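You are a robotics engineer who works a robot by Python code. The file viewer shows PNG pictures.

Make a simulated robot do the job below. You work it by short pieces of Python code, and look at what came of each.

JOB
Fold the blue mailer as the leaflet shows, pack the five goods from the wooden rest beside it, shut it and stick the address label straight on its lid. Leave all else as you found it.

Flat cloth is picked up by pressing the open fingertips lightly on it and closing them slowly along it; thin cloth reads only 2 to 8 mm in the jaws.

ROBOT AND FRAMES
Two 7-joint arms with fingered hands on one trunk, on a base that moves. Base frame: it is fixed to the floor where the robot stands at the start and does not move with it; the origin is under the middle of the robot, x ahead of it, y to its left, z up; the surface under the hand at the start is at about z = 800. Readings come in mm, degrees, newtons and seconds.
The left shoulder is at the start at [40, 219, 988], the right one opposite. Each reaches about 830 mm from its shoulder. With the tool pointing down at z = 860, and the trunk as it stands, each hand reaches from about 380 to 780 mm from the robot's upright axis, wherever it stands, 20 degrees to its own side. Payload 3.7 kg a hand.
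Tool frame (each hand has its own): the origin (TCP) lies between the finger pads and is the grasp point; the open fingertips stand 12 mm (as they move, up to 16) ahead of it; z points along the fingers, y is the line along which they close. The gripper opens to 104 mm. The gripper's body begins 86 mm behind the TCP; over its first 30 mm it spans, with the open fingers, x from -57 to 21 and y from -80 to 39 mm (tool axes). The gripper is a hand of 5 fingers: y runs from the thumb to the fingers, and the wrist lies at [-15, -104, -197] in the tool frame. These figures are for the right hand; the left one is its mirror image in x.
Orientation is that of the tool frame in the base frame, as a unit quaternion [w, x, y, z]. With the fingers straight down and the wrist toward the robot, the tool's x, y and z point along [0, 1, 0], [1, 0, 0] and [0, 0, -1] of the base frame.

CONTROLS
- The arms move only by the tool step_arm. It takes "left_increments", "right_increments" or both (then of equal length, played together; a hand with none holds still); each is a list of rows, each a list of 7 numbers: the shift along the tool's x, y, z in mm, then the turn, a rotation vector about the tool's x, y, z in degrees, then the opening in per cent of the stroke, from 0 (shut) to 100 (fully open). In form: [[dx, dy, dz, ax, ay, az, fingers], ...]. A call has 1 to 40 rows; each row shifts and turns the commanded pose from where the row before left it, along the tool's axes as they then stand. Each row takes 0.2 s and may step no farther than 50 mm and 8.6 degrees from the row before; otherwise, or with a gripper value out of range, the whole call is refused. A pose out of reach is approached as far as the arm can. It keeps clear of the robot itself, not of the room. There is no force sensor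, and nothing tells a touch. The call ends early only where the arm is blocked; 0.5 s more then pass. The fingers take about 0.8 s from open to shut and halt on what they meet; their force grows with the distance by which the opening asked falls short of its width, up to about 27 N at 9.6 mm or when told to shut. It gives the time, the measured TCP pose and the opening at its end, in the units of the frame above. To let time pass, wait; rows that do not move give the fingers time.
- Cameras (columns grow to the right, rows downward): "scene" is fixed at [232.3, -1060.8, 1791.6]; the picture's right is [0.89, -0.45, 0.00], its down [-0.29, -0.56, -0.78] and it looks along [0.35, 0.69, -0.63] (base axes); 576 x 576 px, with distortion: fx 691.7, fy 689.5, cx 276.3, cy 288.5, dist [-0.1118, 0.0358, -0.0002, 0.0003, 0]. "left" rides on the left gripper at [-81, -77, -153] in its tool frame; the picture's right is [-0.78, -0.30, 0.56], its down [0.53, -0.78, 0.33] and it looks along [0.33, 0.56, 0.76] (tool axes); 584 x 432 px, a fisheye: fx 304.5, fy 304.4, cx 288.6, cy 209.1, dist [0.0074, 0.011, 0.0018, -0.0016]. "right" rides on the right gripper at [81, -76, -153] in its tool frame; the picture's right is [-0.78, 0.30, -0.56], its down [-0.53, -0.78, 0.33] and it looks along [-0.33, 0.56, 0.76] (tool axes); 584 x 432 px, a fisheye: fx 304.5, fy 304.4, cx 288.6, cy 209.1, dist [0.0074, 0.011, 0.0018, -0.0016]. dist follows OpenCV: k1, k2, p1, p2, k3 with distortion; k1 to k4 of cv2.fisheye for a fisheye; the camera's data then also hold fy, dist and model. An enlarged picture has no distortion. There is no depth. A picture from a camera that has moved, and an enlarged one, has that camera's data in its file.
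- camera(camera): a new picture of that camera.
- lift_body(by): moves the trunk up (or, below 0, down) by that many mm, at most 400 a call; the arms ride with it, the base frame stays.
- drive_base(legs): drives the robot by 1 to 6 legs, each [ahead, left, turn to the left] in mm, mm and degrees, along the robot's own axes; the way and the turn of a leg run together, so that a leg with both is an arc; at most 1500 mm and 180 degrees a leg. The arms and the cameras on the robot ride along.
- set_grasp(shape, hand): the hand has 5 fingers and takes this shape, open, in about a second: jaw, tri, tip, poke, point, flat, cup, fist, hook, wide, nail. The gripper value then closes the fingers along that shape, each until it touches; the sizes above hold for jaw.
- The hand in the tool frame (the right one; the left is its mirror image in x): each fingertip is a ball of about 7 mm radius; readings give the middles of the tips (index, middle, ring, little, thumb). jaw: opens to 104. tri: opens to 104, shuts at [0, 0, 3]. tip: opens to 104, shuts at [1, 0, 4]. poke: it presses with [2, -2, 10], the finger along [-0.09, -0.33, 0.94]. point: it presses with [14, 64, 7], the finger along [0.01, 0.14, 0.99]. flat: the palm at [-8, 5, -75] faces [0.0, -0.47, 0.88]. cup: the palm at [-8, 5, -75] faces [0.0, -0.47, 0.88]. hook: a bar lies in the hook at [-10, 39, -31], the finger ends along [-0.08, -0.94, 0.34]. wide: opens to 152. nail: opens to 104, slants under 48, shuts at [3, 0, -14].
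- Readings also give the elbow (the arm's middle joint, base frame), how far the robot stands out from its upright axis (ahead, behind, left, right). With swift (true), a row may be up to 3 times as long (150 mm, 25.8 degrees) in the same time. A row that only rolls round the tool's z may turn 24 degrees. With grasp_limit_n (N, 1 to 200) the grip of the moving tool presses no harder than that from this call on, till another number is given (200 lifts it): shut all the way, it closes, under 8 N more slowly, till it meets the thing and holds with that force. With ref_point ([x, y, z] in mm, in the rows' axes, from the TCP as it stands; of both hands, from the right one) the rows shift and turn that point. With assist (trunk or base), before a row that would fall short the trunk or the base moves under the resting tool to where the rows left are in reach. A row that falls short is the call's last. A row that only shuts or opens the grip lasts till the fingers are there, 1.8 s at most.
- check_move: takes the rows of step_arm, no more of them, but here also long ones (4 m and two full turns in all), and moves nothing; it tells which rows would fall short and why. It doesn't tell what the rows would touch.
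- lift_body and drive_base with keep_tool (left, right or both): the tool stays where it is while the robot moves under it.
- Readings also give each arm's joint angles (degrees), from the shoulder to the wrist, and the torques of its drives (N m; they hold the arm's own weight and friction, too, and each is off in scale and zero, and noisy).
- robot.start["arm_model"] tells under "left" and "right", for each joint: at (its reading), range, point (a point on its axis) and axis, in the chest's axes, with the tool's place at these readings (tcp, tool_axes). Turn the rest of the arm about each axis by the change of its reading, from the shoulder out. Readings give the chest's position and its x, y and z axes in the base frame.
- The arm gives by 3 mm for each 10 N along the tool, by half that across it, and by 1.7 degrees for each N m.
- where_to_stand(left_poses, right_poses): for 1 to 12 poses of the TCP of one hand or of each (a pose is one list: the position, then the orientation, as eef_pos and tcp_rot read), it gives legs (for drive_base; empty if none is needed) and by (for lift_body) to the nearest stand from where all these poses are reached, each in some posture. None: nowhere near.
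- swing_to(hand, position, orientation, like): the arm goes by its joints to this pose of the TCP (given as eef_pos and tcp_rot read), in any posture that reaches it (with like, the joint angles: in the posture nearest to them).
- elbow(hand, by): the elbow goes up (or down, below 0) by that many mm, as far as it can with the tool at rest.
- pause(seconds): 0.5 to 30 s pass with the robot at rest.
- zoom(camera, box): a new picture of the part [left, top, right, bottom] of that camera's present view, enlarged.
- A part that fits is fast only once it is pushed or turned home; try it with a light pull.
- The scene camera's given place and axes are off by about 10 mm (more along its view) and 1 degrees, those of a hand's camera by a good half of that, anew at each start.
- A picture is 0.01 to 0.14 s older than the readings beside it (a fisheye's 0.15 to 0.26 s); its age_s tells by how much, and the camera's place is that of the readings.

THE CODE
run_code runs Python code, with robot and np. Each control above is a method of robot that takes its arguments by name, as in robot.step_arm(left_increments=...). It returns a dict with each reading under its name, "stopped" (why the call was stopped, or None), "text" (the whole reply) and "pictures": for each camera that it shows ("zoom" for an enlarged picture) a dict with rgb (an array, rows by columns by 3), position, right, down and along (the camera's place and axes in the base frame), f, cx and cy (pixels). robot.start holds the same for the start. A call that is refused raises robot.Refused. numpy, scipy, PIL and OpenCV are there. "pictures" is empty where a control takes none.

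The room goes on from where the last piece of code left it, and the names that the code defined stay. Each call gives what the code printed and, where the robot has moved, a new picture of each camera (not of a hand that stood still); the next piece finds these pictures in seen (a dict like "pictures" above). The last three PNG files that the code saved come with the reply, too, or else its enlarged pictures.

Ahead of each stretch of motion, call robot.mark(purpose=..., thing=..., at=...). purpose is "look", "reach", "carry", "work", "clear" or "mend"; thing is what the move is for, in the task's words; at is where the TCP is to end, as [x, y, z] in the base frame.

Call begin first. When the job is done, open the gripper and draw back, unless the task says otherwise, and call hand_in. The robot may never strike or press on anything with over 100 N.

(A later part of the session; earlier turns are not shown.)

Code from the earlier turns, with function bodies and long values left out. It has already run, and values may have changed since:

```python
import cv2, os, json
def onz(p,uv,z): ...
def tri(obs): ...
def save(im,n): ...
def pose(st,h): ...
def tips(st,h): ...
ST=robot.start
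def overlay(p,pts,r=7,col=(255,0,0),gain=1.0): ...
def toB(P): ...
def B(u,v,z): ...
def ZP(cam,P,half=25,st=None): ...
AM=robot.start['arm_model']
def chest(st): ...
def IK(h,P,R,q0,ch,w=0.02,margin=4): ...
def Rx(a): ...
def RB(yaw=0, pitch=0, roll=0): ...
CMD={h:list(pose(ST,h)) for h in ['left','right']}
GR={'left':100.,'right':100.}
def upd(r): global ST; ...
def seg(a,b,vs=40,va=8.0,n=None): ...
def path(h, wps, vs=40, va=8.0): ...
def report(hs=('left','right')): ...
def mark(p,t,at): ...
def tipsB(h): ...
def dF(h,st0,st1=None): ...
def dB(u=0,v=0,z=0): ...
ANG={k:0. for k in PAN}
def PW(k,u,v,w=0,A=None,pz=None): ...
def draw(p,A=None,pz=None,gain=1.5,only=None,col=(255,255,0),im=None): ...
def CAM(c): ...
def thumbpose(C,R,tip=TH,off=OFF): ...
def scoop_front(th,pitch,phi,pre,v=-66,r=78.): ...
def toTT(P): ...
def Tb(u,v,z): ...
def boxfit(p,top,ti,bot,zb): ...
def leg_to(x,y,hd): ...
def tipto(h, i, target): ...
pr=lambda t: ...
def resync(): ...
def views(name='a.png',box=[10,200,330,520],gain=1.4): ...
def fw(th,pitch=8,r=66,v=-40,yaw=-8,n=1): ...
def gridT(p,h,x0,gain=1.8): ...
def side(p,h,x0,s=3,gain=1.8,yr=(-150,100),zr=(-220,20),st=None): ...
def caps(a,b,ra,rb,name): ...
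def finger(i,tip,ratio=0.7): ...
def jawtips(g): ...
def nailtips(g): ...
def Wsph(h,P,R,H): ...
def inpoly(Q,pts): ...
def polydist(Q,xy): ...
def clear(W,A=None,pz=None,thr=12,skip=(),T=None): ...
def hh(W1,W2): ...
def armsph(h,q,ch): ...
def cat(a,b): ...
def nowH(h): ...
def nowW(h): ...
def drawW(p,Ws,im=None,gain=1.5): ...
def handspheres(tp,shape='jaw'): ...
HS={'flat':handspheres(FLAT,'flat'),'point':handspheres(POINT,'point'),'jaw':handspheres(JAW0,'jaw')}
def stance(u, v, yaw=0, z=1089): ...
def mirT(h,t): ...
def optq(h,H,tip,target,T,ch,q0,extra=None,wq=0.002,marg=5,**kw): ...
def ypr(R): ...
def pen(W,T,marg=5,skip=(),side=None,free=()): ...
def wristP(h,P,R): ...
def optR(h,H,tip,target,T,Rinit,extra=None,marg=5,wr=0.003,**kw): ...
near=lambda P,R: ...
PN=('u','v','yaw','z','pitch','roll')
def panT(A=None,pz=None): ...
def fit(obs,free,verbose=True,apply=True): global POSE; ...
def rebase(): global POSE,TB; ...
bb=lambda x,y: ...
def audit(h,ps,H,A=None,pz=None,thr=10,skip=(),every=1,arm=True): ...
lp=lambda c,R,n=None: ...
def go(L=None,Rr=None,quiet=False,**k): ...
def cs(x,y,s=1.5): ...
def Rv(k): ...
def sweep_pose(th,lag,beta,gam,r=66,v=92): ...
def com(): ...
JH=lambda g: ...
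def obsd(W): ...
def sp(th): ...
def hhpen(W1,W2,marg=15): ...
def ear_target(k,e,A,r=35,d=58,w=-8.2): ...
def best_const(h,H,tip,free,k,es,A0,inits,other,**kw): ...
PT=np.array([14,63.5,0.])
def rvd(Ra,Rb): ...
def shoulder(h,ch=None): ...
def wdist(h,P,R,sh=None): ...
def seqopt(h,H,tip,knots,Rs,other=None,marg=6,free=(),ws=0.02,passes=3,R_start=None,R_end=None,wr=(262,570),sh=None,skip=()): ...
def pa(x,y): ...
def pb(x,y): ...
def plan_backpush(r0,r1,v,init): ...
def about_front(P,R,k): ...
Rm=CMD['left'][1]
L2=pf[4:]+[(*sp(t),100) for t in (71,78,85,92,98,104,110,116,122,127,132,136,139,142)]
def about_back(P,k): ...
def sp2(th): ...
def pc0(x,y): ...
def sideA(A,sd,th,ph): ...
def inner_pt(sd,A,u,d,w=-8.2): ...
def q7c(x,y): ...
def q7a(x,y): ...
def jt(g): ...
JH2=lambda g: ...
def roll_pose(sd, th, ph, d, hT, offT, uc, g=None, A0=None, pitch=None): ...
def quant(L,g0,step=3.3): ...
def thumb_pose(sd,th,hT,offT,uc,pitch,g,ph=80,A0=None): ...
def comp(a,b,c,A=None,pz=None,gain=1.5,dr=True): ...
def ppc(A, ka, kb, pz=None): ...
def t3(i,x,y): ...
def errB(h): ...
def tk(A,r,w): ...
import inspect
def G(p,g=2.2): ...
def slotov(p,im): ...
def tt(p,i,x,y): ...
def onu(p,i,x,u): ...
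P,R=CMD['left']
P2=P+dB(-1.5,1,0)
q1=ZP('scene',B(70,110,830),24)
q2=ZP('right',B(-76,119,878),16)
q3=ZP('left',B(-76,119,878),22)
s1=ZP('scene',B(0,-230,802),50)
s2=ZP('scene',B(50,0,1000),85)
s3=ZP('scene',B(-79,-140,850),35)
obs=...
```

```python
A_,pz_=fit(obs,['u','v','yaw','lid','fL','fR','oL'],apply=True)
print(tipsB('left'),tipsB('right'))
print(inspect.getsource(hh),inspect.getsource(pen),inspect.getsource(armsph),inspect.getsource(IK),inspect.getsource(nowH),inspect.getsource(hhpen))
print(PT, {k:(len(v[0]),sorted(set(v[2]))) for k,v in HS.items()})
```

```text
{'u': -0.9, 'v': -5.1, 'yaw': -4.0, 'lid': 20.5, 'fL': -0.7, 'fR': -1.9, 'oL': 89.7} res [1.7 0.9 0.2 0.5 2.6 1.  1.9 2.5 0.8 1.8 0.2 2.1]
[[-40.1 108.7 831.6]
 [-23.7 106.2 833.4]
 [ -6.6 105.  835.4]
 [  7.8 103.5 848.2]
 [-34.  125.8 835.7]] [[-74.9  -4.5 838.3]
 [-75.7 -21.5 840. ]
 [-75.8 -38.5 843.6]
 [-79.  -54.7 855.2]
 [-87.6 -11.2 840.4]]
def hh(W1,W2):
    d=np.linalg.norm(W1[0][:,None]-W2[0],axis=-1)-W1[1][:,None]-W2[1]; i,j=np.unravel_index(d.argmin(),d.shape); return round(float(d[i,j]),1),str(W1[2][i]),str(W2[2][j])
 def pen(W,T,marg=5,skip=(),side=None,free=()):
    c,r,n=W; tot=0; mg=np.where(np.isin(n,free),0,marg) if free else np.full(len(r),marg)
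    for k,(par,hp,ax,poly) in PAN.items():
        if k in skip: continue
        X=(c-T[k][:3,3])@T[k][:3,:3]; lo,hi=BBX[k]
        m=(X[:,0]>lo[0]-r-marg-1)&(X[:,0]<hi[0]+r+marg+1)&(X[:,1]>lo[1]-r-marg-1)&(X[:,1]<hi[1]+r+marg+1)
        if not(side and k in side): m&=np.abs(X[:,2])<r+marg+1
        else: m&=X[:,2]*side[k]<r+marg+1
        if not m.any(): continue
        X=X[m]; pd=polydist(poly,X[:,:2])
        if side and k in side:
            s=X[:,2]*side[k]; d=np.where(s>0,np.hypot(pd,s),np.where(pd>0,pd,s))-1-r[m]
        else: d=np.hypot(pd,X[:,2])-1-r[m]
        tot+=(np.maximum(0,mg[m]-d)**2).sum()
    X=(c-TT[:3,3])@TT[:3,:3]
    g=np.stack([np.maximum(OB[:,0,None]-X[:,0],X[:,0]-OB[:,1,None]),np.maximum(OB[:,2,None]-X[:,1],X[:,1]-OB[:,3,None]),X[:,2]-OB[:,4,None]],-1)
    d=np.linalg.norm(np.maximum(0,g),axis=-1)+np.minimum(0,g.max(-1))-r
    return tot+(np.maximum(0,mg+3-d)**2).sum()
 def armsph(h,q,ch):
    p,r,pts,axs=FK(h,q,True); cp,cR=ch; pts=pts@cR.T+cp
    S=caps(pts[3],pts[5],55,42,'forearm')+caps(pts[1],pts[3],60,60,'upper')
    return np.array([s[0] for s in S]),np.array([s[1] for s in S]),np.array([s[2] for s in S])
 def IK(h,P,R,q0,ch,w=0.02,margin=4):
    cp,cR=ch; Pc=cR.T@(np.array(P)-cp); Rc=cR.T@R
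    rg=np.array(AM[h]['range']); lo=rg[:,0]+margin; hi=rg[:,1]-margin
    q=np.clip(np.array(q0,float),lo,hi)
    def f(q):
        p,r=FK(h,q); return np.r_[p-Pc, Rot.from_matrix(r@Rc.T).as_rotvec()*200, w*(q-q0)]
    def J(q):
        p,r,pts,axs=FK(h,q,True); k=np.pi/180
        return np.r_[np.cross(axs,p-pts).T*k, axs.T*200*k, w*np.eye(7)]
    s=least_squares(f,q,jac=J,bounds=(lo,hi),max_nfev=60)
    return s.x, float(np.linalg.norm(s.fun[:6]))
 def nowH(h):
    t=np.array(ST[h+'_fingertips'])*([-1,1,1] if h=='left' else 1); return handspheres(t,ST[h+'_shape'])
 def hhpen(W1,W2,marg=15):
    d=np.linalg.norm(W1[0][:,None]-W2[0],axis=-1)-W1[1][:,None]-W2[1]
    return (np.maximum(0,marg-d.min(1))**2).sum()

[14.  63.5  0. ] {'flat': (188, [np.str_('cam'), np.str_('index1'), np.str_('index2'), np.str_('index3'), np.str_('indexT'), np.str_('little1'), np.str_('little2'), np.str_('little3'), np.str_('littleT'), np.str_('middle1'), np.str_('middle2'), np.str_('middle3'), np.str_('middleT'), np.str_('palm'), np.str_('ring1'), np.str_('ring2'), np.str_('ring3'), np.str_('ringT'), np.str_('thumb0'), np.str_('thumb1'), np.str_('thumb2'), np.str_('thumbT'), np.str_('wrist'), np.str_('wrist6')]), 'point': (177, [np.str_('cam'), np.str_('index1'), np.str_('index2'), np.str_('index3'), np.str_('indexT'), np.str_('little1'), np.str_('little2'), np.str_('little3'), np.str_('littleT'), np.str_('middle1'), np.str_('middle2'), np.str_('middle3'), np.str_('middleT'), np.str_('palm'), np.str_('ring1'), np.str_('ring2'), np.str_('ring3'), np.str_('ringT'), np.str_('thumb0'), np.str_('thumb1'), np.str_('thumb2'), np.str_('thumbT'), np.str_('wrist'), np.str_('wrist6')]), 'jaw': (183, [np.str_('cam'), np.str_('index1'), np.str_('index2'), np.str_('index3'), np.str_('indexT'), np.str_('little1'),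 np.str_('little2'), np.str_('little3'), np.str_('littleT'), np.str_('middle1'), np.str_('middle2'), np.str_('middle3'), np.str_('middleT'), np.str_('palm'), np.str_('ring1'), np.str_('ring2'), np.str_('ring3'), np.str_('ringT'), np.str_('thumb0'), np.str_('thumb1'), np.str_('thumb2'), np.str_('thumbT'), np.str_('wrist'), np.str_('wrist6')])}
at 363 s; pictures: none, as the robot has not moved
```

```python
rebase(); ANG.update(oL=90.5,sL=63,iL=116.5,eFL=90,eBL=90,front=90,back=90)
print(tipsB('left'),toTT(B(0,0,800)))
WL=cat(nowW('left'),armsph('left',np.array(ST['left_joint angles']),chest(ST)))
q0=np.array(ST['right_joint angles']); res=[]
for uu in (-66,-70):
  for yaw in (-20,0,20,40):
    for pit in (0,15,30):
        for rol in (-15,0,15,30):
            R=RB(yaw,pit,rol); P=B(uu,118.5,891)-R@PT; W=Wsph('right',P,R,HS['point'])
            q,e=IK('right',P,R,q0,chest(ST)); d=hh(cat(W,armsph('right',q,chest(ST))),WL)
            res.append((d[0],uu,yaw,pit,rol,round(e),d[1:],np.round(q).astype(int).tolist(),round(wdist('right',P,R))))
for r in sorted(res,key=lambda r:-r[0]):
    if r[5]<2 and r[0]>3: print(r)
print(AM['right']['range'])
```

```text
[[-47.  110.7 831.6]
 [-30.5 109.4 833.4]
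 [-13.3 109.4 835.4]
 [  1.2 108.9 848.2]
 [-42.1 128.3 835.7]] [-83.7   9.8 800. ]
(14.4, -70, -20, 0, 30, 0, ('indexT', 'thumb0'), [68, 16, -83, 132, 34, -82, 104], 284)
(14.4, -70, -20, 15, 15, 0, ('indexT', 'thumb0'), [68, 3, -93, 132, 16, -104, 105], 287)
(14.4, -70, -20, 15, 30, 0, ('indexT', 'thumb0'), [57, 12, -89, 135, 5, -92, 106], 272)
(14.4, -70, -20, 30, 0, 0, ('indexT', 'thumb0'), [43, -1, -92, 127, -24, -111, 70], 309)
(14.4, -70, -20, 30, 15, 0, ('indexT', 'thumb0'), [60, 1, -103, 129, -11, -109, 104], 298)
(14.4, -70, -20, 30, 30, 0, ('indexT', 'thumb0'), [51, 7, -100, 131, -21, -98, 109], 293)
(14.4, -70, 0, 15, 0, 0, ('indexT', 'thumb0'), [77, 11, -94, 133, 25, -89, 85], 280)
(14.4, -70, 0, 15, 15, 0, ('indexT', 'thumb0'), [69, 20, -89, 134, 23, -76, 86], 275)
(14.4, -70, 0, 15, 30, 0, ('indexT', 'thumb0'), [59, 26, -83, 134, 22, -62, 87], 279)
(14.4, -70, 0, 30, -15, 0, ('indexT', 'thumb0'), [74, 7, -107, 134, -2, -99, 79], 276)
(14.4, -70, 0, 30, 0, 0, ('indexT', 'thumb0'), [65, 14, -101, 135, -6, -88, 83], 271)
(14.4, -70, 0, 30, 15, 0, ('indexT', 'thumb0'), [55, 21, -94, 135, -8, -76, 87], 270)
(14.4, -70, 0, 30, 30, 0, ('indexT', 'thumb0'), [44, 25, -86, 134, -9, -63, 92], 275)
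(14.4, -70, 20, 15, 0, 0, ('indexT', 'thumb0'), [79, 24, -92, 131, 34, -60, 61], 292)
(14.4, -70, 20, 30, 0, 0, ('indexT', 'thumb0'), [62, 30, -91, 133, 7, -52, 63], 282)
(14.4, -70, 20, 30, 15, 0, ('indexT', 'thumb0'), [55, 33, -84, 130, 14, -42, 65], 295)
(14.4, -70, 20, 30, 30, 0, ('indexT', 'thumb0'), [49, 35, -79, 127, 24, -33, 66], 309)
(14.3, -70, 20, 15, -15, 0, ('indexT', 'thumb0'), [83, 17, -97, 133, 27, -73, 62], 281)
(14.3, -70, 20, 30, -15, 0, ('indexT', 'thumb0'), [68, 26, -98, 135, 0, -62, 60], 274)
(14.3, -70, 40, 30, 0, 0, ('indexT', 'thumb0'), [75, 35, -98, 121, 37, -19, 37], 338)
(14.2, -70, 40, 15, -15, 0, ('indexT', 'thumb0'), [87, 27, -98, 126, 41, -44, 36], 312)
(14.2, -70, 40, 30, -15, 0, ('indexT', 'thumb0'), [73, 35, -96, 125, 22, -27, 36], 319)
(14.1, -70, -20, 0, 15, 0, ('index3', 'thumb0'), [79, 7, -87, 128, 43, -93, 105], 305)
(14.1, -70, 20, 15, 15, 0, ('index2', 'palm'), [74, 30, -89, 127, 43, -47, 60], 308)
(14.0, -70, 0, 15, -15, 0, ('index3', 'thumb0'), [85, 1, -99, 131, 28, -100, 83], 292)
(13.9, -70, 40, 30, 15, 0, ('index2', 'palm'), [84, 33, -108, 116, 48, -6, 44], 358)
(13.8, -70, -20, 15, 0, 0, ('index3', 'thumb0'), [80, -5, -97, 127, 29, -111, 106], 310)
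(13.1, -70, 0, 0, 0, 0, ('index3', 'thumb0'), [89, 8, -90, 125, 52, -84, 82], 318)
(13.1, -70, 40, 0, -15, 0, ('index2', 'palm'), [94, 18, -95, 122, 59, -59, 32], 333)
(12.8, -70, 20, 0, -15, 0, ('index3', 'thumb0'), [94, 9, -94, 125, 52, -78, 60], 318)
(12.7, -70, 40, 30, 30, 0, ('index2', 'palm'), [52, 33, -72, 111, 92, -31, -2], 378)
(12.6, -70, 20, 15, 30, 0, ('index2', 'palm'), [71, 33, -89, 123, 55, -35, 56], 329)
(12.3, -70, -20, 15, -15, 0, ('index2', 'thumb0'), [94, -15, -103, 120, 45, -111, 109], 340)
(12.3, -70, 0, 0, 15, 0, ('index2', 'palm'), [82, 18, -87, 127, 52, -71, 81], 310)
(12.3, -70, 40, 15, 0, 0, ('index2', 'palm'), [85, 29, -96, 120, 62, -35, 26], 341)
(12.0, -66, 0, 15, 15, 0, ('indexT', 'thumb0'), [69, 19, -89, 134, 23, -76, 86], 279)
(12.0, -66, 0, 15, 30, 0, ('indexT', 'thumb0'), [59, 26, -83, 133, 23, -62, 87], 282)
(12.0, -66, 0, 30, 0, 0, ('indexT', 'thumb0'), [65, 14, -101, 134, -5, -87, 83], 274)
(12.0, -66, 0, 30, 15, 0, ('indexT', 'thumb0'), [56, 20, -94, 135, -8, -75, 87], 274)
(12.0, -66, 20, 30, 15, 0, ('indexT', 'thumb0'), [56, 33, -84, 129, 15, -42, 65], 298)
(12.0, -66, 20, 30, 30, 0, ('indexT', 'thumb0'), [50, 34, -79, 126, 24, -33, 65], 313)
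(11.9, -66, -20, 0, 30, 0, ('indexT', 'thumb0'), [68, 16, -83, 132, 34, -81, 104], 288)
(11.9, -66, -20, 15, 15, 0, ('indexT', 'thumb0'), [68, 3, -93, 131, 16, -103, 105], 290)
(11.9, -66, -20, 15, 30, 0, ('indexT', 'thumb0'), [57, 11, -89, 134, 5, -91, 106], 276)
(11.9, -66, -20, 30, 0, 0, ('indexT', 'thumb0'), [45, -2, -93, 126, -23, -111, 72], 312)
(11.9, -66, -20, 30, 15, 0, ('indexT', 'thumb0'), [60, 1, -103, 129, -11, -108, 104], 301)
(11.9, -66, -20, 30, 30, 0, ('indexT', 'thumb0'), [51, 7, -99, 130, -20, -97, 109], 296)
(11.9, -66, 0, 15, 0, 0, ('indexT', 'thumb0'), [78, 11, -94, 133, 25, -88, 84], 283)
(11.9, -66, 0, 30, -15, 0, ('indexT', 'thumb0'), [74, 7, -107, 133, -2, -98, 79], 280)
(11.9, -66, 0, 30, 30, 0, ('indexT', 'thumb0'), [45, 25, -85, 134, -9, -63, 91], 279)
(11.9, -66, 20, 15, -15, 0, ('indexT', 'thumb0'), [83, 17, -97, 132, 27, -73, 61], 285)
(11.9, -66, 20, 15, 0, 0, ('indexT', 'thumb0'), [79, 24, -92, 130, 34, -60, 61], 296)
(11.9, -66, 20, 30, -15, 0, ('indexT', 'thumb0'), [68, 26, -98, 134, 0, -62, 59], 277)
(11.9, -66, 20, 30, 0, 0, ('indexT', 'thumb0'), [62, 30, -91, 132, 7, -52, 62], 286)
(11.9, -70, -20, 0, 0, 0, ('index2', 'thumb0'), [88, -3, -90, 121, 53, -101, 104], 337)
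(11.8, -66, 40, 15, -15, 0, ('indexT', 'thumb0'), [87, 27, -98, 125, 41, -43, 35], 316)
(11.8, -66, 40, 30, -15, 0, ('indexT', 'thumb0'), [73, 34, -96, 124, 22, -27, 36], 323)
(11.8, -66, 40, 30, 0, 0, ('indexT', 'thumb0'), [76, 34, -98, 120, 38, -18, 37], 342)
(11.8, -70, 0, 0, 30, 0, ('index2', 'palm'), [74, 26, -85, 126, 53, -57, 78], 313)
(11.4, -66, -20, 0, 15, 0, ('index3', 'thumb0'), [79, 7, -87, 127, 43, -92, 104], 309)
(11.4, -70, 20, 0, 0, 0, ('index2', 'palm'), [89, 18, -91, 123, 59, -66, 55], 329)
(11.3, -70, 0, 0, -15, 0, ('index2', 'thumb0'), [94, -2, -94, 122, 54, -96, 82], 334)
(11.2, -66, 0, 15, -15, 0, ('index3', 'thumb0'), [85, 1, -99, 130, 28, -99, 83], 296)
(10.9, -66, -20, 15, 0, 0, ('index3', 'thumb0'), [79, -5, -96, 126, 28, -111, 104], 314)
(10.6, -66, 20, 15, 15, 0, ('index2', 'palm'), [74, 29, -89, 126, 43, -47, 60], 312)
(10.5, -66, 40, 30, 15, 0, ('index2', 'palm'), [84, 33, -109, 115, 48, -5, 45], 362)
(9.9, -66, 0, 0, 0, 0, ('index2', 'palm'), [89, 8, -90, 124, 52, -84, 81], 321)
(9.9, -66, 20, 0, -15, 0, ('index3', 'thumb0'), [94, 9, -94, 124, 52, -78, 59], 322)
(9.7, -66, 40, 0, -15, 0, ('index2', 'palm'), [94, 18, -95, 121, 60, -59, 31], 337)
(9.3, -66, 40, 30, 30, 0, ('index2', 'palm'), [52, 32, -72, 111, 92, -32, -3], 381)
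(9.1, -66, 20, 15, 30, 0, ('index2', 'palm'), [71, 33, -89, 122, 56, -35, 55], 332)
(8.9, -66, -20, 15, -15, 0, ('index2', 'thumb0'), [94, -15, -102, 119, 45, -111, 107], 343)
(8.8, -66, -20, 0, 0, 0, ('index2', 'thumb0'), [88, -3, -90, 120, 52, -101, 103], 340)
(8.8, -66, 40, 15, 0, 0, ('index2', 'palm'), [85, 29, -96, 119, 63, -35, 25], 345)
(8.7, -70, 40, 15, 15, 0, ('index2', 'palm'), [72, 30, -83, 113, 83, -41, 8], 372)
(8.6, -66, 0, 0, 15, 0, ('index2', 'palm'), [82, 18, -87, 126, 52, -71, 80], 314)
(8.2, -70, 20, 0, 15, 0, ('index2', 'palm'), [83, 24, -87, 118, 70, -56, 47], 347)
(8.1, -66, 0, 0, -15, 0, ('index2', 'thumb0'), [94, -2, -94, 121, 54, -95, 81], 337)
(8.1, -66, 0, 0, 30, 0, ('index2', 'palm'), [74, 26, -85, 125, 54, -56, 78], 317)
(7.9, -70, 40, 0, 0, 0, ('index2', 'palm'), [86, 21, -88, 114, 76, -57, 19], 367)
(7.7, -66, 20, 0, 0, 0, ('index2', 'palm'), [89, 17, -91, 122, 60, -66, 54], 333)
(5.9, -70, 40, 15, 30, 0, ('index2', 'palm'), [60, 28, -70, 105, 96, -50, 1], 402)
(5.6, -70, 20, 0, 30, 0, ('index2', 'palm'), [74, 28, -82, 113, 84, -50, 36], 371)
(4.9, -66, 40, 15, 15, 0, ('index2', 'palm'), [72, 29, -82, 112, 83, -42, 8], 376)
(4.4, -66, 20, 0, 15, 0, ('index2', 'palm'), [83, 23, -87, 118, 71, -56, 46], 351)
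(4.1, -66, 40, 0, 0, 0, ('index2', 'palm'), [86, 21, -87, 113, 76, -57, 18], 371)
[[-66.0, 170.0], [-23.0, 147.0], [-147.0, 147.0], [2.0, 144.0], [-164.0, 164.0], [-115.0, 115.0], [-172.0, 172.0]]
at 363 s; pictures: none, as the robot has not moved
```

```python
P,R=CMD['right']; print(toB(P),ypr(R))
Rp=RB(20,12,-5); Ph=B(-67,118.5,902)-Rp@PT; print(toB(Ph))
Pa=pose(ST,'right')[0]
w1=[(Pa,R,25,1),(Pa+dB(0,0,55),R,25,2),(Pa+dB(-35,20,85),RB(10,6,-3),40,2)]
L1=path('right',w1)
audit('right',L1,JH2,thr=8)
Pm,Rm,_=L1[-1]; W=Wsph('right',Pm,Rm,JH); print(clear(W),hh(W,WL))
L2=seg((Pm,Rm,100),(Ph+dB(0,-30,18),Rp,100))+seg((Ph+dB(0,-30,18),Rp,100),(Ph,Rp,100))
audit('right',L2,HS['point'],thr=12); print([hh(Wsph('right',p,r,HS['point']),WL) for p,r,g in L2])
```

```text
[-79.9  -8.2 839.5] [4, 0, 0]
[-120.2   83.1  890.1]
0 ik 0 [84, 24, -94, 112, 53, -63, 56] []
1 ik 0 [87, 24, -92, 113, 57, -65, 55] []
2 ik 0 [90, 25, -90, 113, 61, -67, 54] []
3 ik 0 [91, 27, -89, 120, 59, -67, 56] []
4 ik 0 [92, 29, -88, 126, 56, -67, 57] []
Traceback (most recent call last):
  File "code197", line 7, in <module>
    Pm,Rm,_=L1[-1]; W=Wsph('right',Pm,Rm,JH); print(clear(W),hh(W,WL))
                      ~~~~^^^^^^^^^^^^^^^^^^
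  File "code54", line 37, in Wsph
    c,r,n=H; c=c*[-1,1,1] if h=='left' else c
    ^^^^^
TypeError: cannot unpack non-iterable function object
at 363 s; pictures: none, as the robot has not moved
```

```python
for H in [JH(0),JH(50),JH(100),HS['point']]:
    W=Wsph('right',Pm,Rm,H); print(clear(W),hh(W,WL))
L2=seg((Pm,Rm,100),(Ph+dB(0,-25,16),Rp,100))+seg((Ph+dB(0,-25,16),Rp,100),(Ph,Rp,100))
audit('right',L2,HS['point'],thr=12); print([hh(Wsph('right',p,r,HS['point']),WL) for p,r,g in L2])
```

```text
[] (72.5, 'index2', 'palm')
[] (59.3, 'index2', 'palm')
[] (50.6, 'indexT', 'palm')
[] (42.7, 'indexT', 'palm')
0 ik 0 [90, 27, -90, 129, 50, -65, 57] []
1 ik 0 [87, 26, -91, 131, 44, -63, 57] []
2 ik 0 [85, 21, -93, 130, 39, -66, 61] [('sL', 'indexT', 10.7), ('iL', 'indexT', 10.7)]
[(13.2, 'indexT', 'palm'), (-3.5, 'indexT', 'palm'), (7.8, 'indexT', 'thumb0')]
at 363 s; pictures: none, as the robot has not moved
```

```python
Ph=B(-68,118.5,898)-Rp@PT
L2=seg((Pm,Rm,100),(Ph+dB(-22,-12,8),Rp,100))+seg((Ph+dB(-22,-12,8),Rp,100),(Ph,Rp,100),n=2)
cl=[hh(Wsph('right',p,r,HS['point']),WL)[0] for p,r,g in L2]; print(cl); assert min(cl)>6
mark('clear','mailer front wall',Pm); go(Rr=L1)
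upd(robot.set_grasp(shape='point',hand='right')); GR['right']=100
mark('reach','mailer left roll: press the tabs home',Ph); go(Rr=L2)
print(tipsB('right')[0],tipsB('left'))
t=tips(ST,'right')[0]
q1=ZP('scene',B(60,112,815),20); q2=ZP('right',t-[0,0,10],28); q3=ZP('left',t-[0,0,10],34)
save(np.hstack([cv2.resize(overlay(p,[t],gain=2.0),(640,640)) for p in (q1,q2,q3)]),'b.png')
```

```text
[12.8, 22.7, 16.6, 9.9]
right B [-114.8    6.6  928.9] err [-1.  -1.4  1.3] rot [-0.3 -0.  -0.1] gap 39.1 q [93, 29, -88, 126, 57, -68, 57]
right B [-121.3   82.5  887.7] err [-0.1 -0.6  1.6] rot [-0.   0.1 -0.2] gap 0.2 q [85, 21, -93, 131, 38, -66, 62]
[-68.5 116.7 899.3] [[-45.8 108.2 832.1]
 [-29.6 108.9 835.4]
 [-13.8 110.7 837.4]
 [  1.  111.3 849. ]
 [-44.1 127.  836. ]]
at 367 s; pictures: scene, right, left, b.png
```

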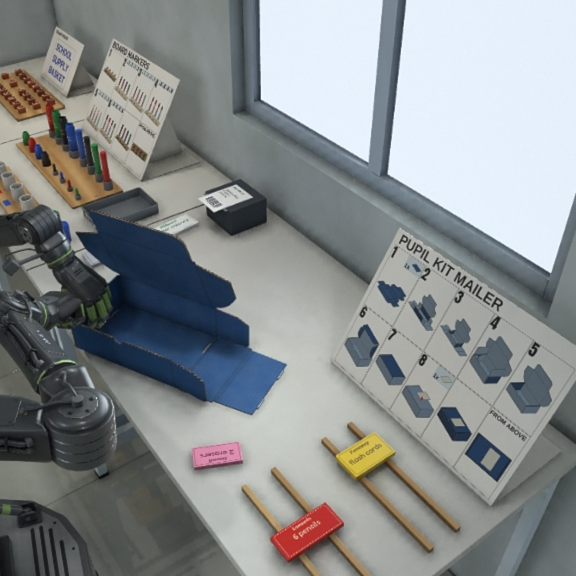

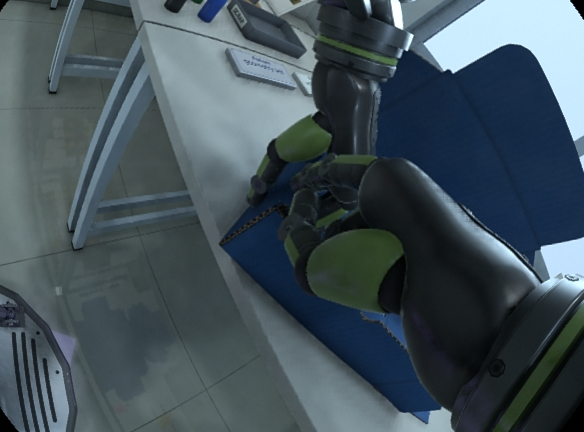

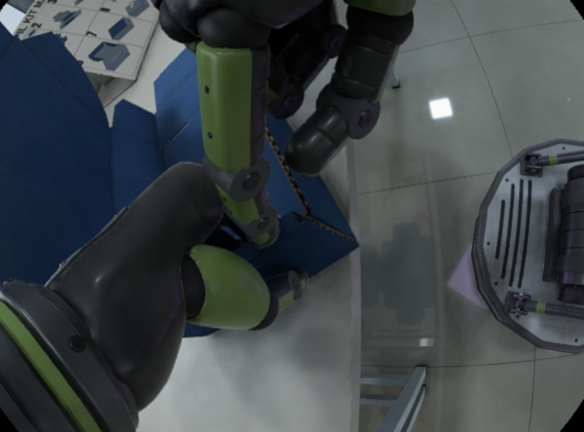

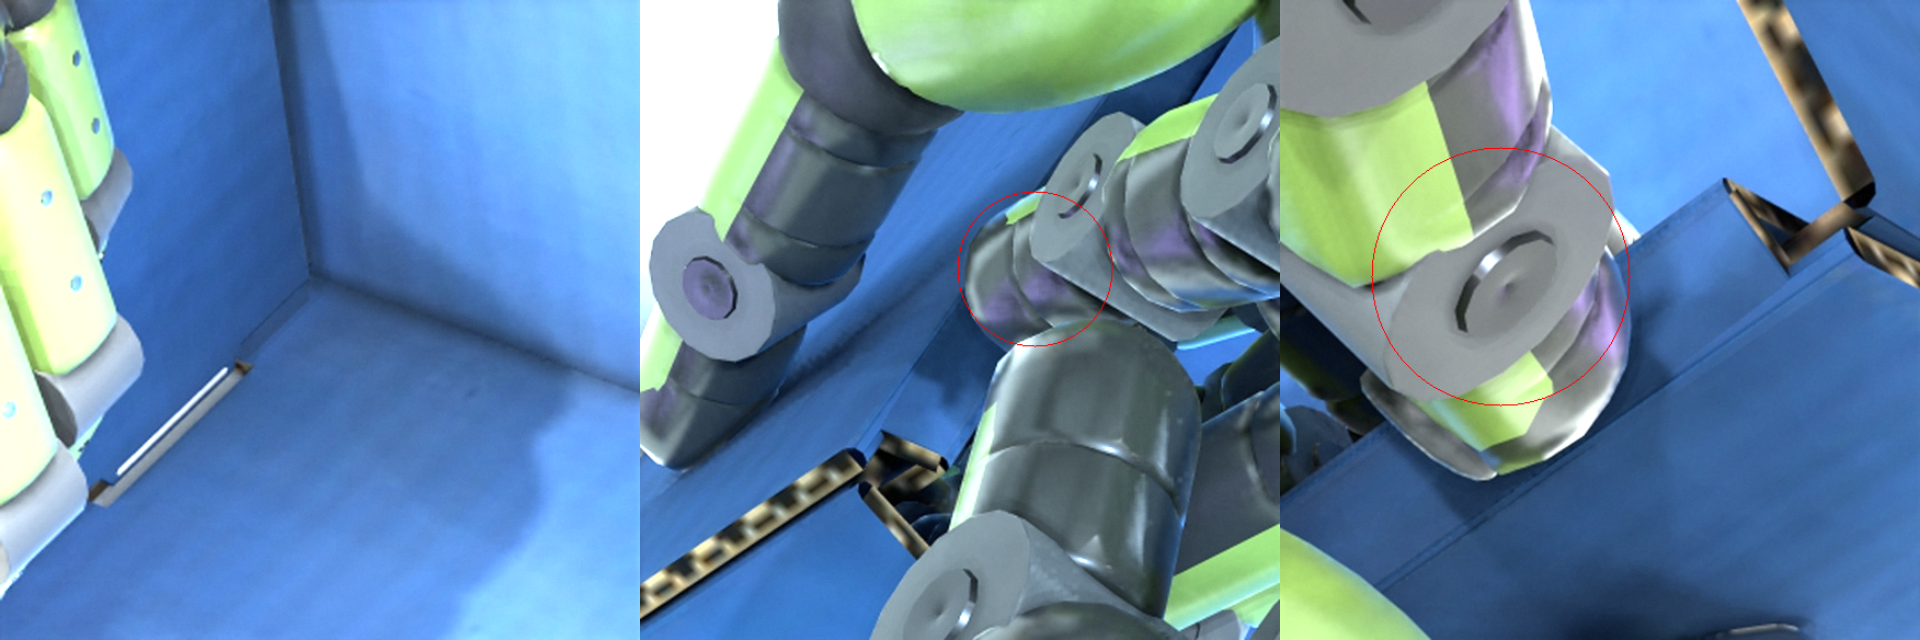

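```python
Xi=tri([(q2,tt(q2,1,941,456)),(q3,tt(q3,2,1726,180))]); Xo=tri([(q2,tt(q2,1,884,432)),(q3,tt(q3,2,1790,276))])
print(toB(Xi[0]),Xi[1],toB(Xo[0]),Xo[1])
print('edge dir',toB(onz(q3,tt(q3,2,1282,632),Xo[0][2])), toB(onz(q3,tt(q3,2,1790,276),Xo[0][2])),toB(onz(q3,tt(q3,2,1282,492),Xi[0][2])),toB(onz(q3,tt(q3,2,1726,180),Xi[0][2])))
print('slot',[toB(onz(q1,tt(q1,0,*x),802.4))[:2].round(1).tolist() for x in [(253,369),(105,506),(88,496),(312,278)]])
print('tip',toB(tri([(q2,tt(q2,1,1035,272)),(q3,tt(q3,2,1510,355))])[0]))
a,b,c=views()
```

```text
[-75.4 108.8 882.6] [0.8921648978765101, 0.8921648978766585] [-75.4 114.1 878.7] [1.460071114257396, 1.46007111425751]
edge dir [-33.3 120.1 878.7] [-76.1 115.6 878.7] [-38.9 113.1 882.6] [-75.9 109.8 882.6]
slot [[56.4, 123.1], [24.2, 120.4], [24.4, 123.8], [75.4, 129.6]]
tip [-64.3 117.3 895.2]
at 367 s; pictures: a.png
```

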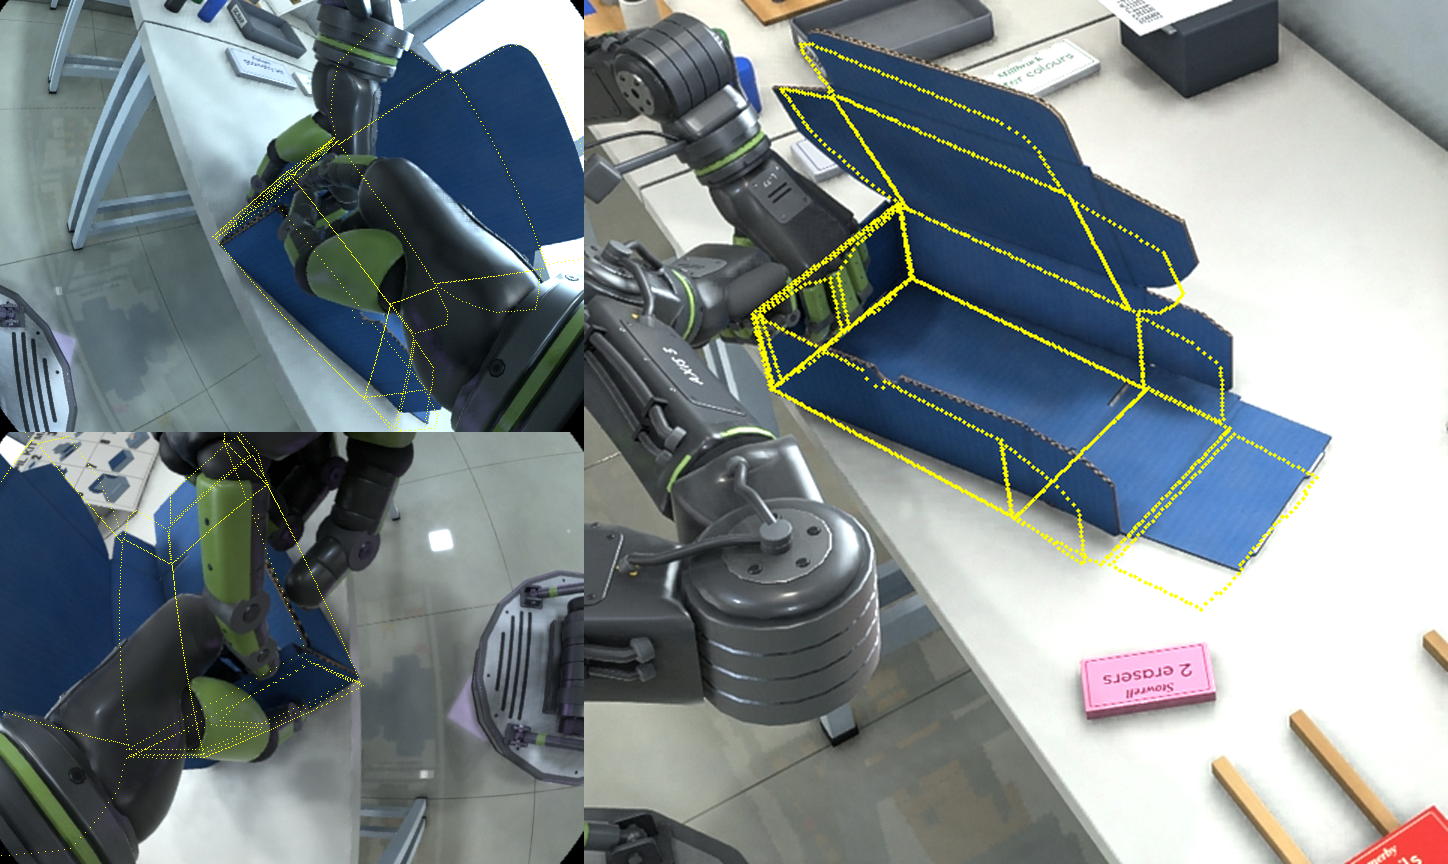

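```python
print(toB(onz(q2,tt(q2,1,941,456),884.2)),toB(onz(q2,tt(q2,1,884,432),881.5)),toB(onz(q2,tt(q2,1,852,452),881.2)))
cs_=lambda x,y:[(x-584+0.5)*576/864-0.5,(y+0.5)*576/864-0.5]
obs=[(c,cs_(1331,436),'iR',(73.6,-285.5,1)),(c,cs_(1240,568),'iR',(-73.6,-285.5,1)),(q1,tt(q1,0,253,369),'floor',(58.2,115.3,1)),(q1,tt(q1,0,105,506),'floor',(25.8,115.3,1)),
(q2,tt(q2,1,941,456),'sL',(-77,208.5,-1)),(q2,tt(q2,1,884,432),'sL',(-77,202.5,-1)),(q2,tt(q2,1,852,456),'oL',(-80.5,202.5,0)),(a,[221,244],'oL',(-80.5,123.3,0))]
A_,pz_=fit(obs,['u','v','yaw','sL'],apply=False)
print(toB(PW('sL',-68,208.5,0,A_,pz_)),toB(PW('sL',-68,202.5,0,A_,pz_)))
```

```text
[-76.7 108.3 884.2] [-77.6 113.2 881.5] [-82.7 114.  881.2]
{'u': 11.5, 'v': 1.4, 'yaw': 6.4, 'sL': 67.9} res [2.4 2.5 0.5 1.2 1.6 1.8 0.6 3.4]
[-69.2 110.1 882.8] [-69.8 115.6 880.6]
at 367 s; pictures: none, as the robot has not moved
```

```python
P,R=CMD['right']; t=tipsB('right')[0]
P1=P+dB(-67-t[0],110.8-t[1],-4); P2=P1+dB(0,0,-16)
mark('work','mailer left roll: press the tabs home',P2)
st0=ST
go(Rr=path('right',[(P1,R,100,1),(P2,R,100,4),(P2,R,100,1)]))
print(tipsB('right')[0],dF('right',st0)); report(['left'])
def lookroll():
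    t=tips(ST,'right')[0]
    q1=ZP('scene',B(50,124,806),14); q2=ZP('right',t-[0,0,6],24); q3=ZP('left',t-[0,0,6],34)
    save(np.hstack([cv2.resize(overlay(p,[t],gain=2.0),(640,640)) for p in (q1,q2,q3)]),'b.png'); return q1,q2,q3
q1,q2,q3=lookroll()
```

```text
right B [-120.9   78.1  872.3] err [-1.2  0.9  6.2] rot [ 0.7 -1.6  0.2] gap 0.2 q [82, 23, -95, 130, 33, -63, 61]
[-66.  114.7 887.2] [ -1.   -2.1 -10.8]
left B [-41.7 123.2 837.6] err [ 0.1 -1.2 -0.4] rot [-0.  -0.1  0. ] gap 10.8 q [33, 49, -32, 128, 63, -85, 6]
at 369 s; pictures: scene, right, b.png
```

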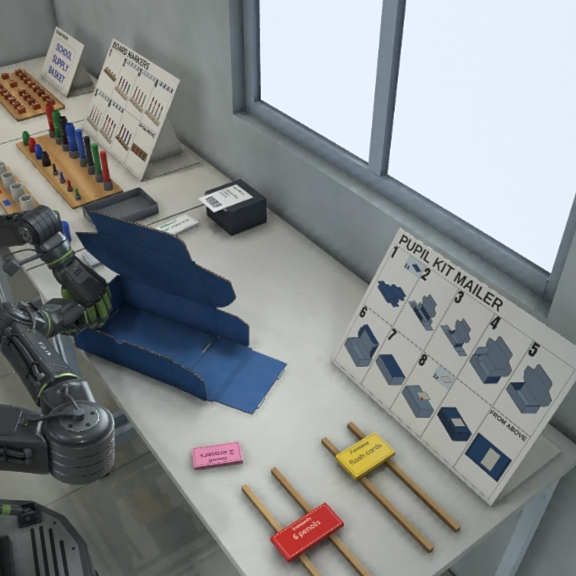

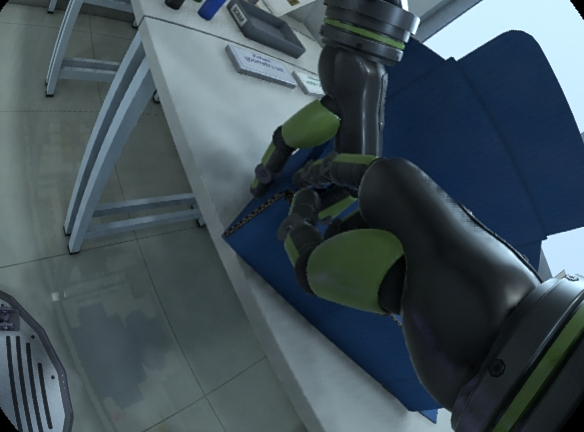

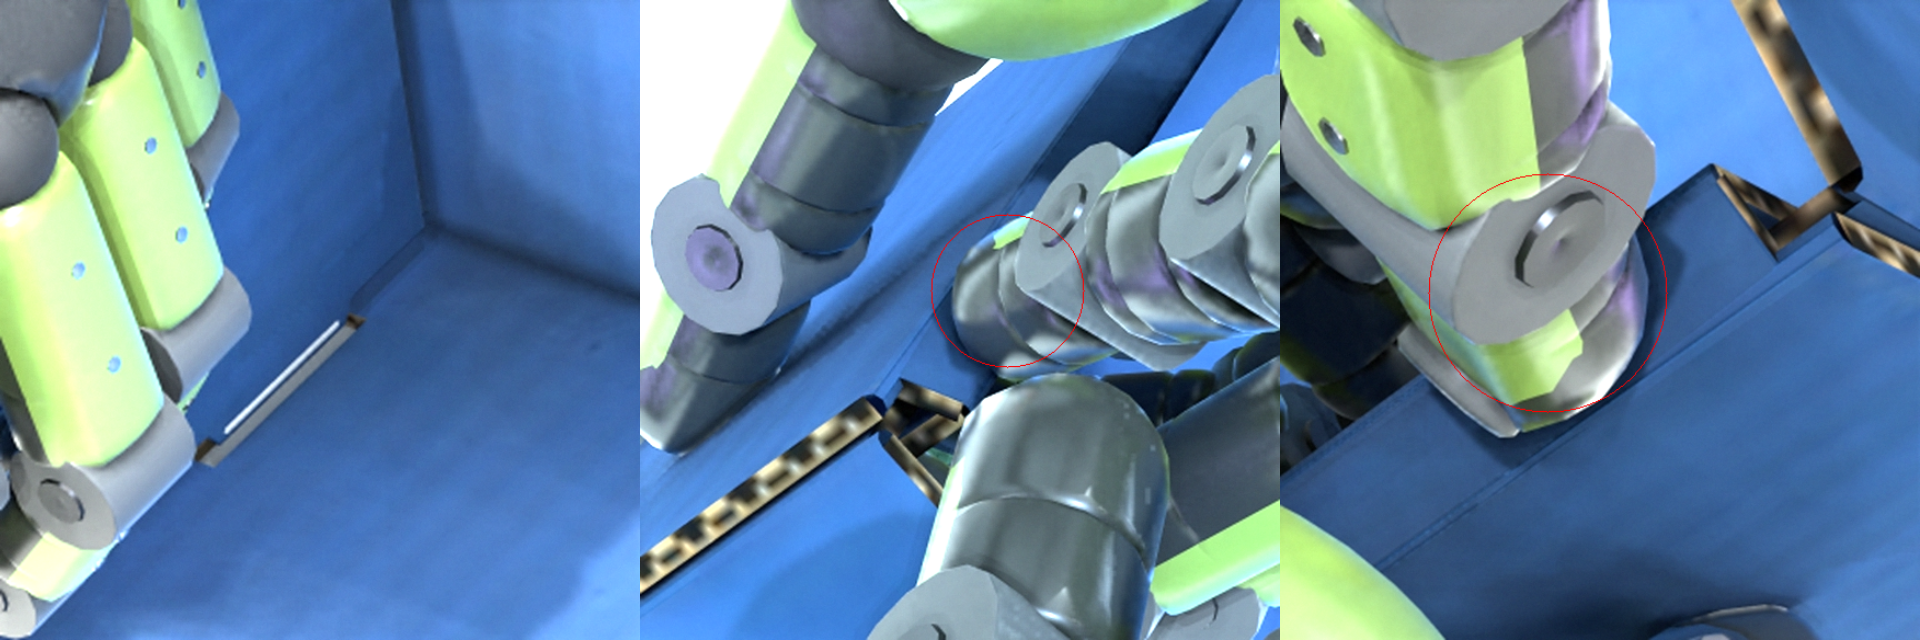

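```python
S0=onz(q1,tt(q1,0,365,320),802.4); S1=onz(q1,tt(q1,0,211,467),802.4); du=(S0-S1)/np.linalg.norm(S0-S1); dv=np.array([-du[1],du[0],0])
print(np.linalg.norm(S0-S1))
def rel(x,z): X=onz(q1,tt(q1,0,*x),z)-(S0+S1)/2; return [round(X@du,1),round(X@dv+115.3,1)]
for z in (802.4,803,804,805,806): print(z,'capsule',rel((337,324),z),rel((227,432),z),'tab edge',rel((345,320),z),rel((218,440),z),'wall corner',rel((428,226),z))
q4=ZP('scene',S0-du*3+dv*3,6); q5=ZP('scene',S1+du*3+dv*3,6);  save(np.hstack([cv2.resize(G(p,2.4),(800,800)) for p in (q4,q5)]),'a.png')
print('strip',[onu(q2,1,x,-76.5) for x in [(902,379),(961,402),(895,400),(962,420)]])
```

```text
32.93242342700321
802.4 capsule [np.float64(14.1), np.float64(118.1)] [np.float64(-10.0), np.float64(117.7)] tab edge [np.float64(15.3), np.float64(117.7)] [np.float64(-11.8), np.float64(117.8)] wall corner [np.float64(35.9), np.float64(119.5)]
803 capsule [np.float64(13.6), np.float64(117.6)] [np.float64(-10.5), np.float64(117.2)] tab edge [np.float64(14.7), np.float64(117.2)] [np.float64(-12.3), np.float64(117.3)] wall corner [np.float64(35.3), np.float64(119.0)]
804 capsule [np.float64(12.7), np.float64(116.8)] [np.float64(-11.3), np.float64(116.4)] tab edge [np.float64(13.9), np.float64(116.3)] [np.float64(-13.1), np.float64(116.5)] wall corner [np.float64(34.5), np.float64(118.2)]
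805 capsule [np.float64(11.9), np.float64(116.0)] [np.float64(-12.1), np.float64(115.6)] tab edge [np.float64(13.0), np.float64(115.5)] [np.float64(-13.9), np.float64(115.6)] wall corner [np.float64(33.6), np.float64(117.4)]
806 capsule [np.float64(11.0), np.float64(115.1)] [np.float64(-13.0), np.float64(114.7)] tab edge [np.float64(12.1), np.float64(114.7)] [np.float64(-14.8), np.float64(114.8)] wall corner [np.float64(32.7), np.float64(116.5)]
strip [[115.3, 884.6], [110.7, 887.6], [114.2, 882.6], [109.4, 886.5]]
at 369 s; pictures: a.png
```

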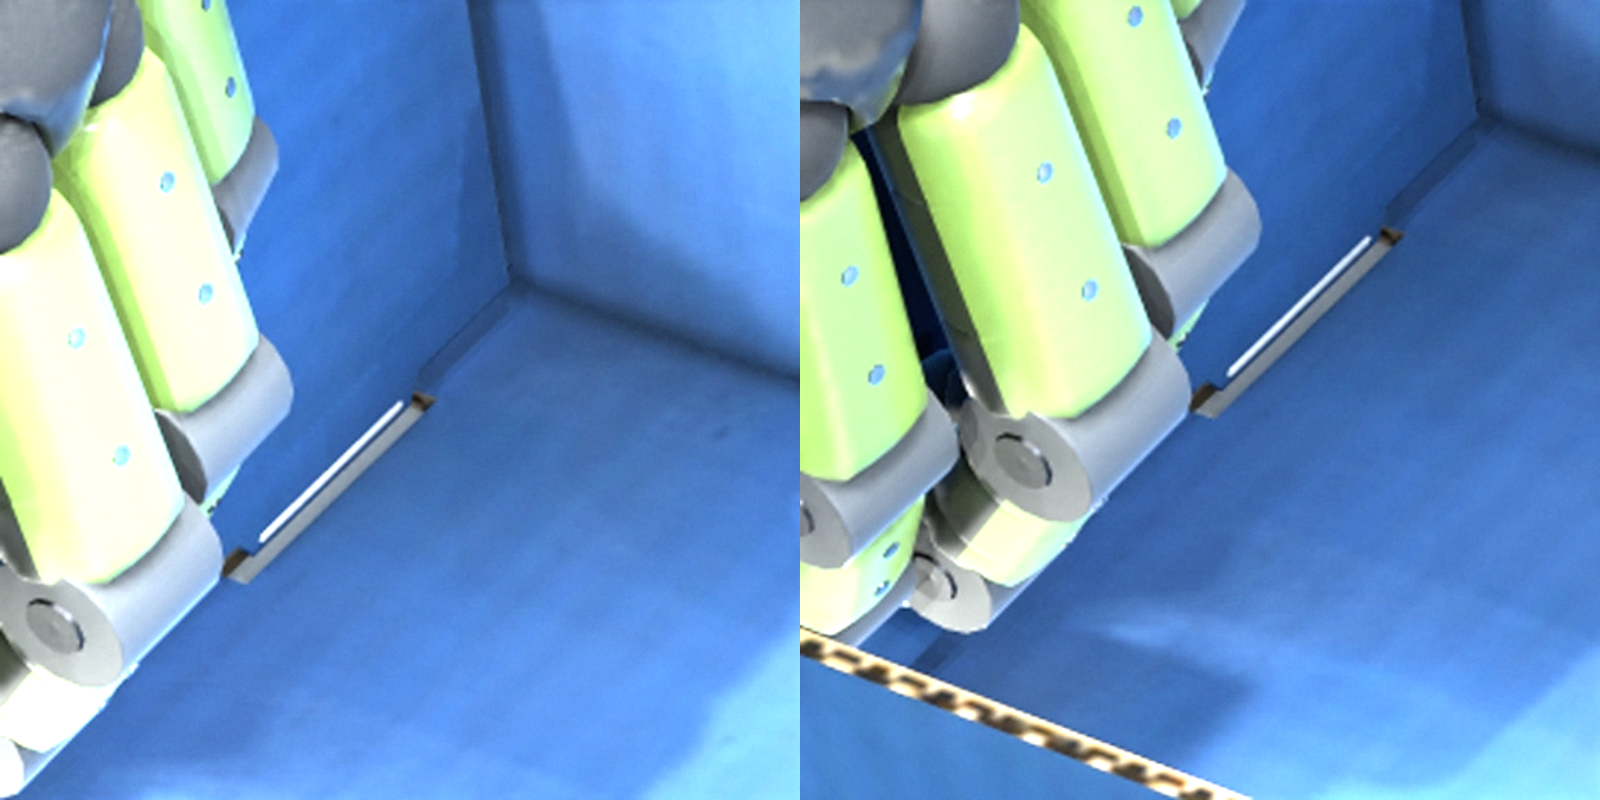

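```python
P,R=CMD['right']; P2=P+dB(0,-2.5,-8)
mark('work','mailer left roll: press the tabs home',P2)
PL,RL=CMD['left']
go(L=[(PL,RL,0)]*5,Rr=path('right',[(P2,R,100,3),(P2,R,100,2)]),grasp_limit_n=14)
print(tipsB('right')[0],dF('right',st0))
q1,q2,q3=lookroll()
```

```text
left B [-41.7 123.2 838.1] err [ 0.2 -1.3  0.1] rot [-0.  -0.2  0.3] gap 10.7 q [33, 49, -33, 128, 63, -85, 6]
right B [-119.    79.3  869.5] err [ 0.7  4.6 11.4] rot [ 1.2 -2.3  0.7] gap 0.2 q [81, 23, -95, 130, 31, -62, 61]
[-64.4 117.8 886.9] [ -3.9  -9.  -16.7]
at 370 s; pictures: scene, right, b.png
```

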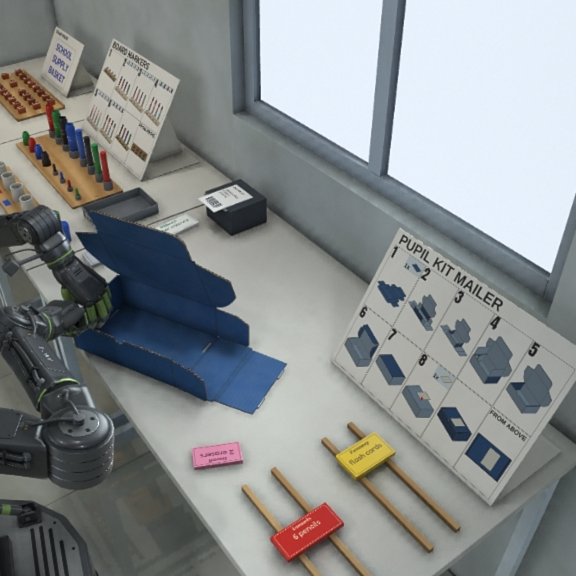

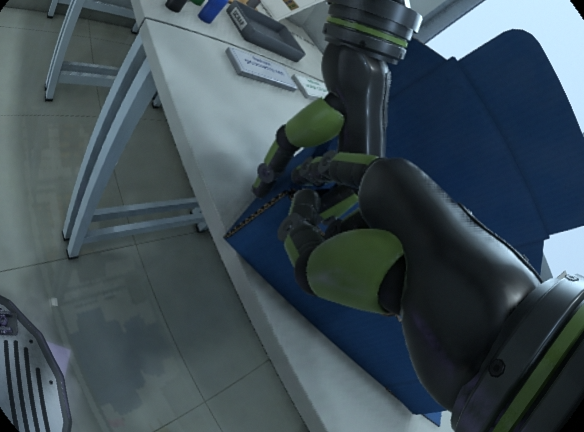

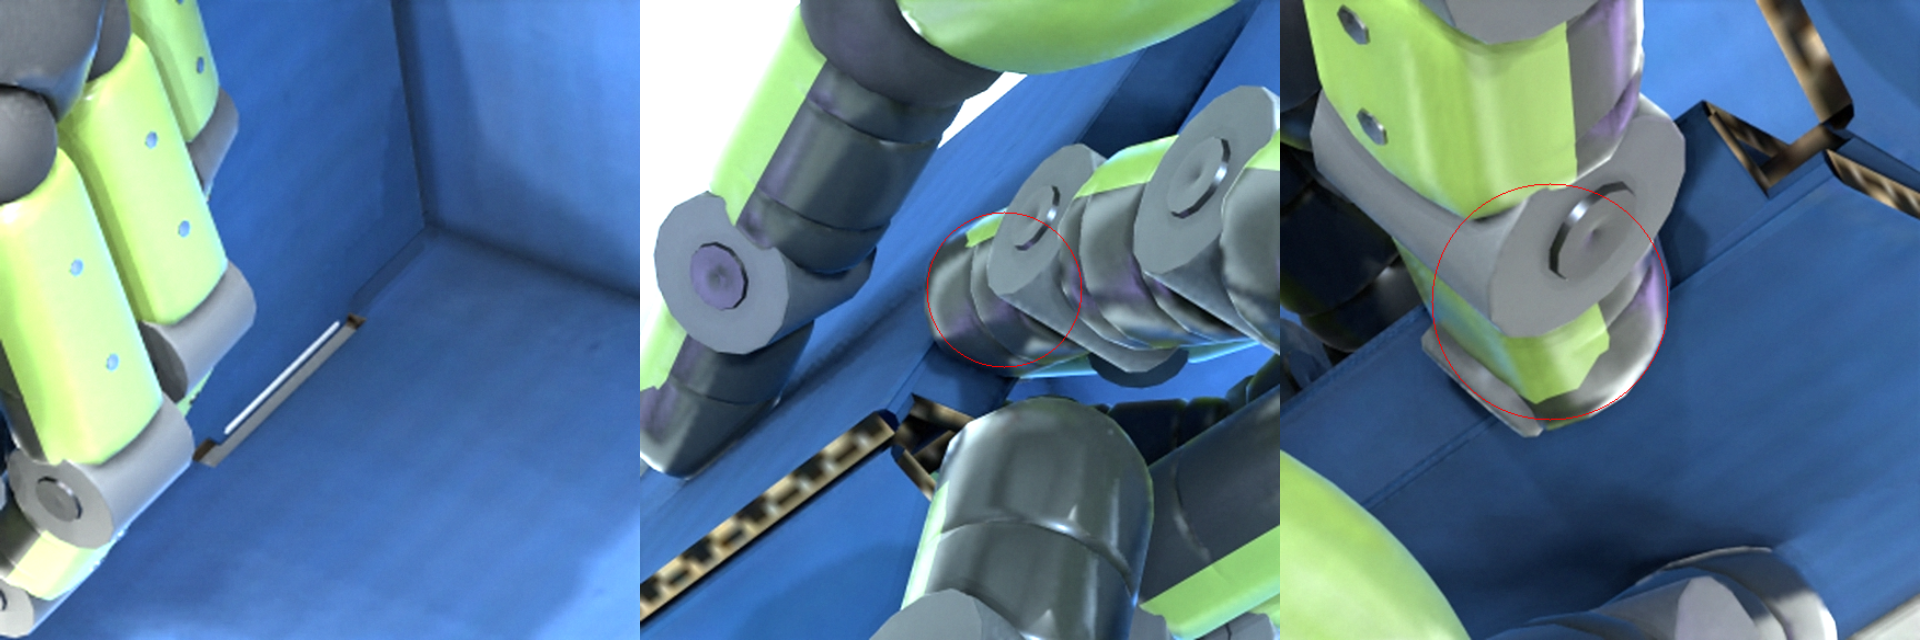

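```python
R=CMD['right'][1]; P1=B(-66.5,109.6,893.5)-R@PT
mark('mend','mailer left roll: finger back over the ridge',P1)
P=CMD['right'][0]
go(Rr=path('right',[(P+dB(0,4,20),R,100,2),(P1,R,100,1)]))
p,r=pose(ST,'right'); print(tipsB('right')[0],toB(p+r@PT))
q1,q2,q3=lookroll()
```

```text
right B [-119.6   73.7  880.9] err [ 0.1 -0.5 -0.7] rot [ 0.2 -0.   0.2] gap 96.2 q [85, 23, -94, 130, 38, -64, 61]
[-76.8 102.  886.8] [-66.6 109.3 893. ]
at 371 s; pictures: scene, right, b.png
```

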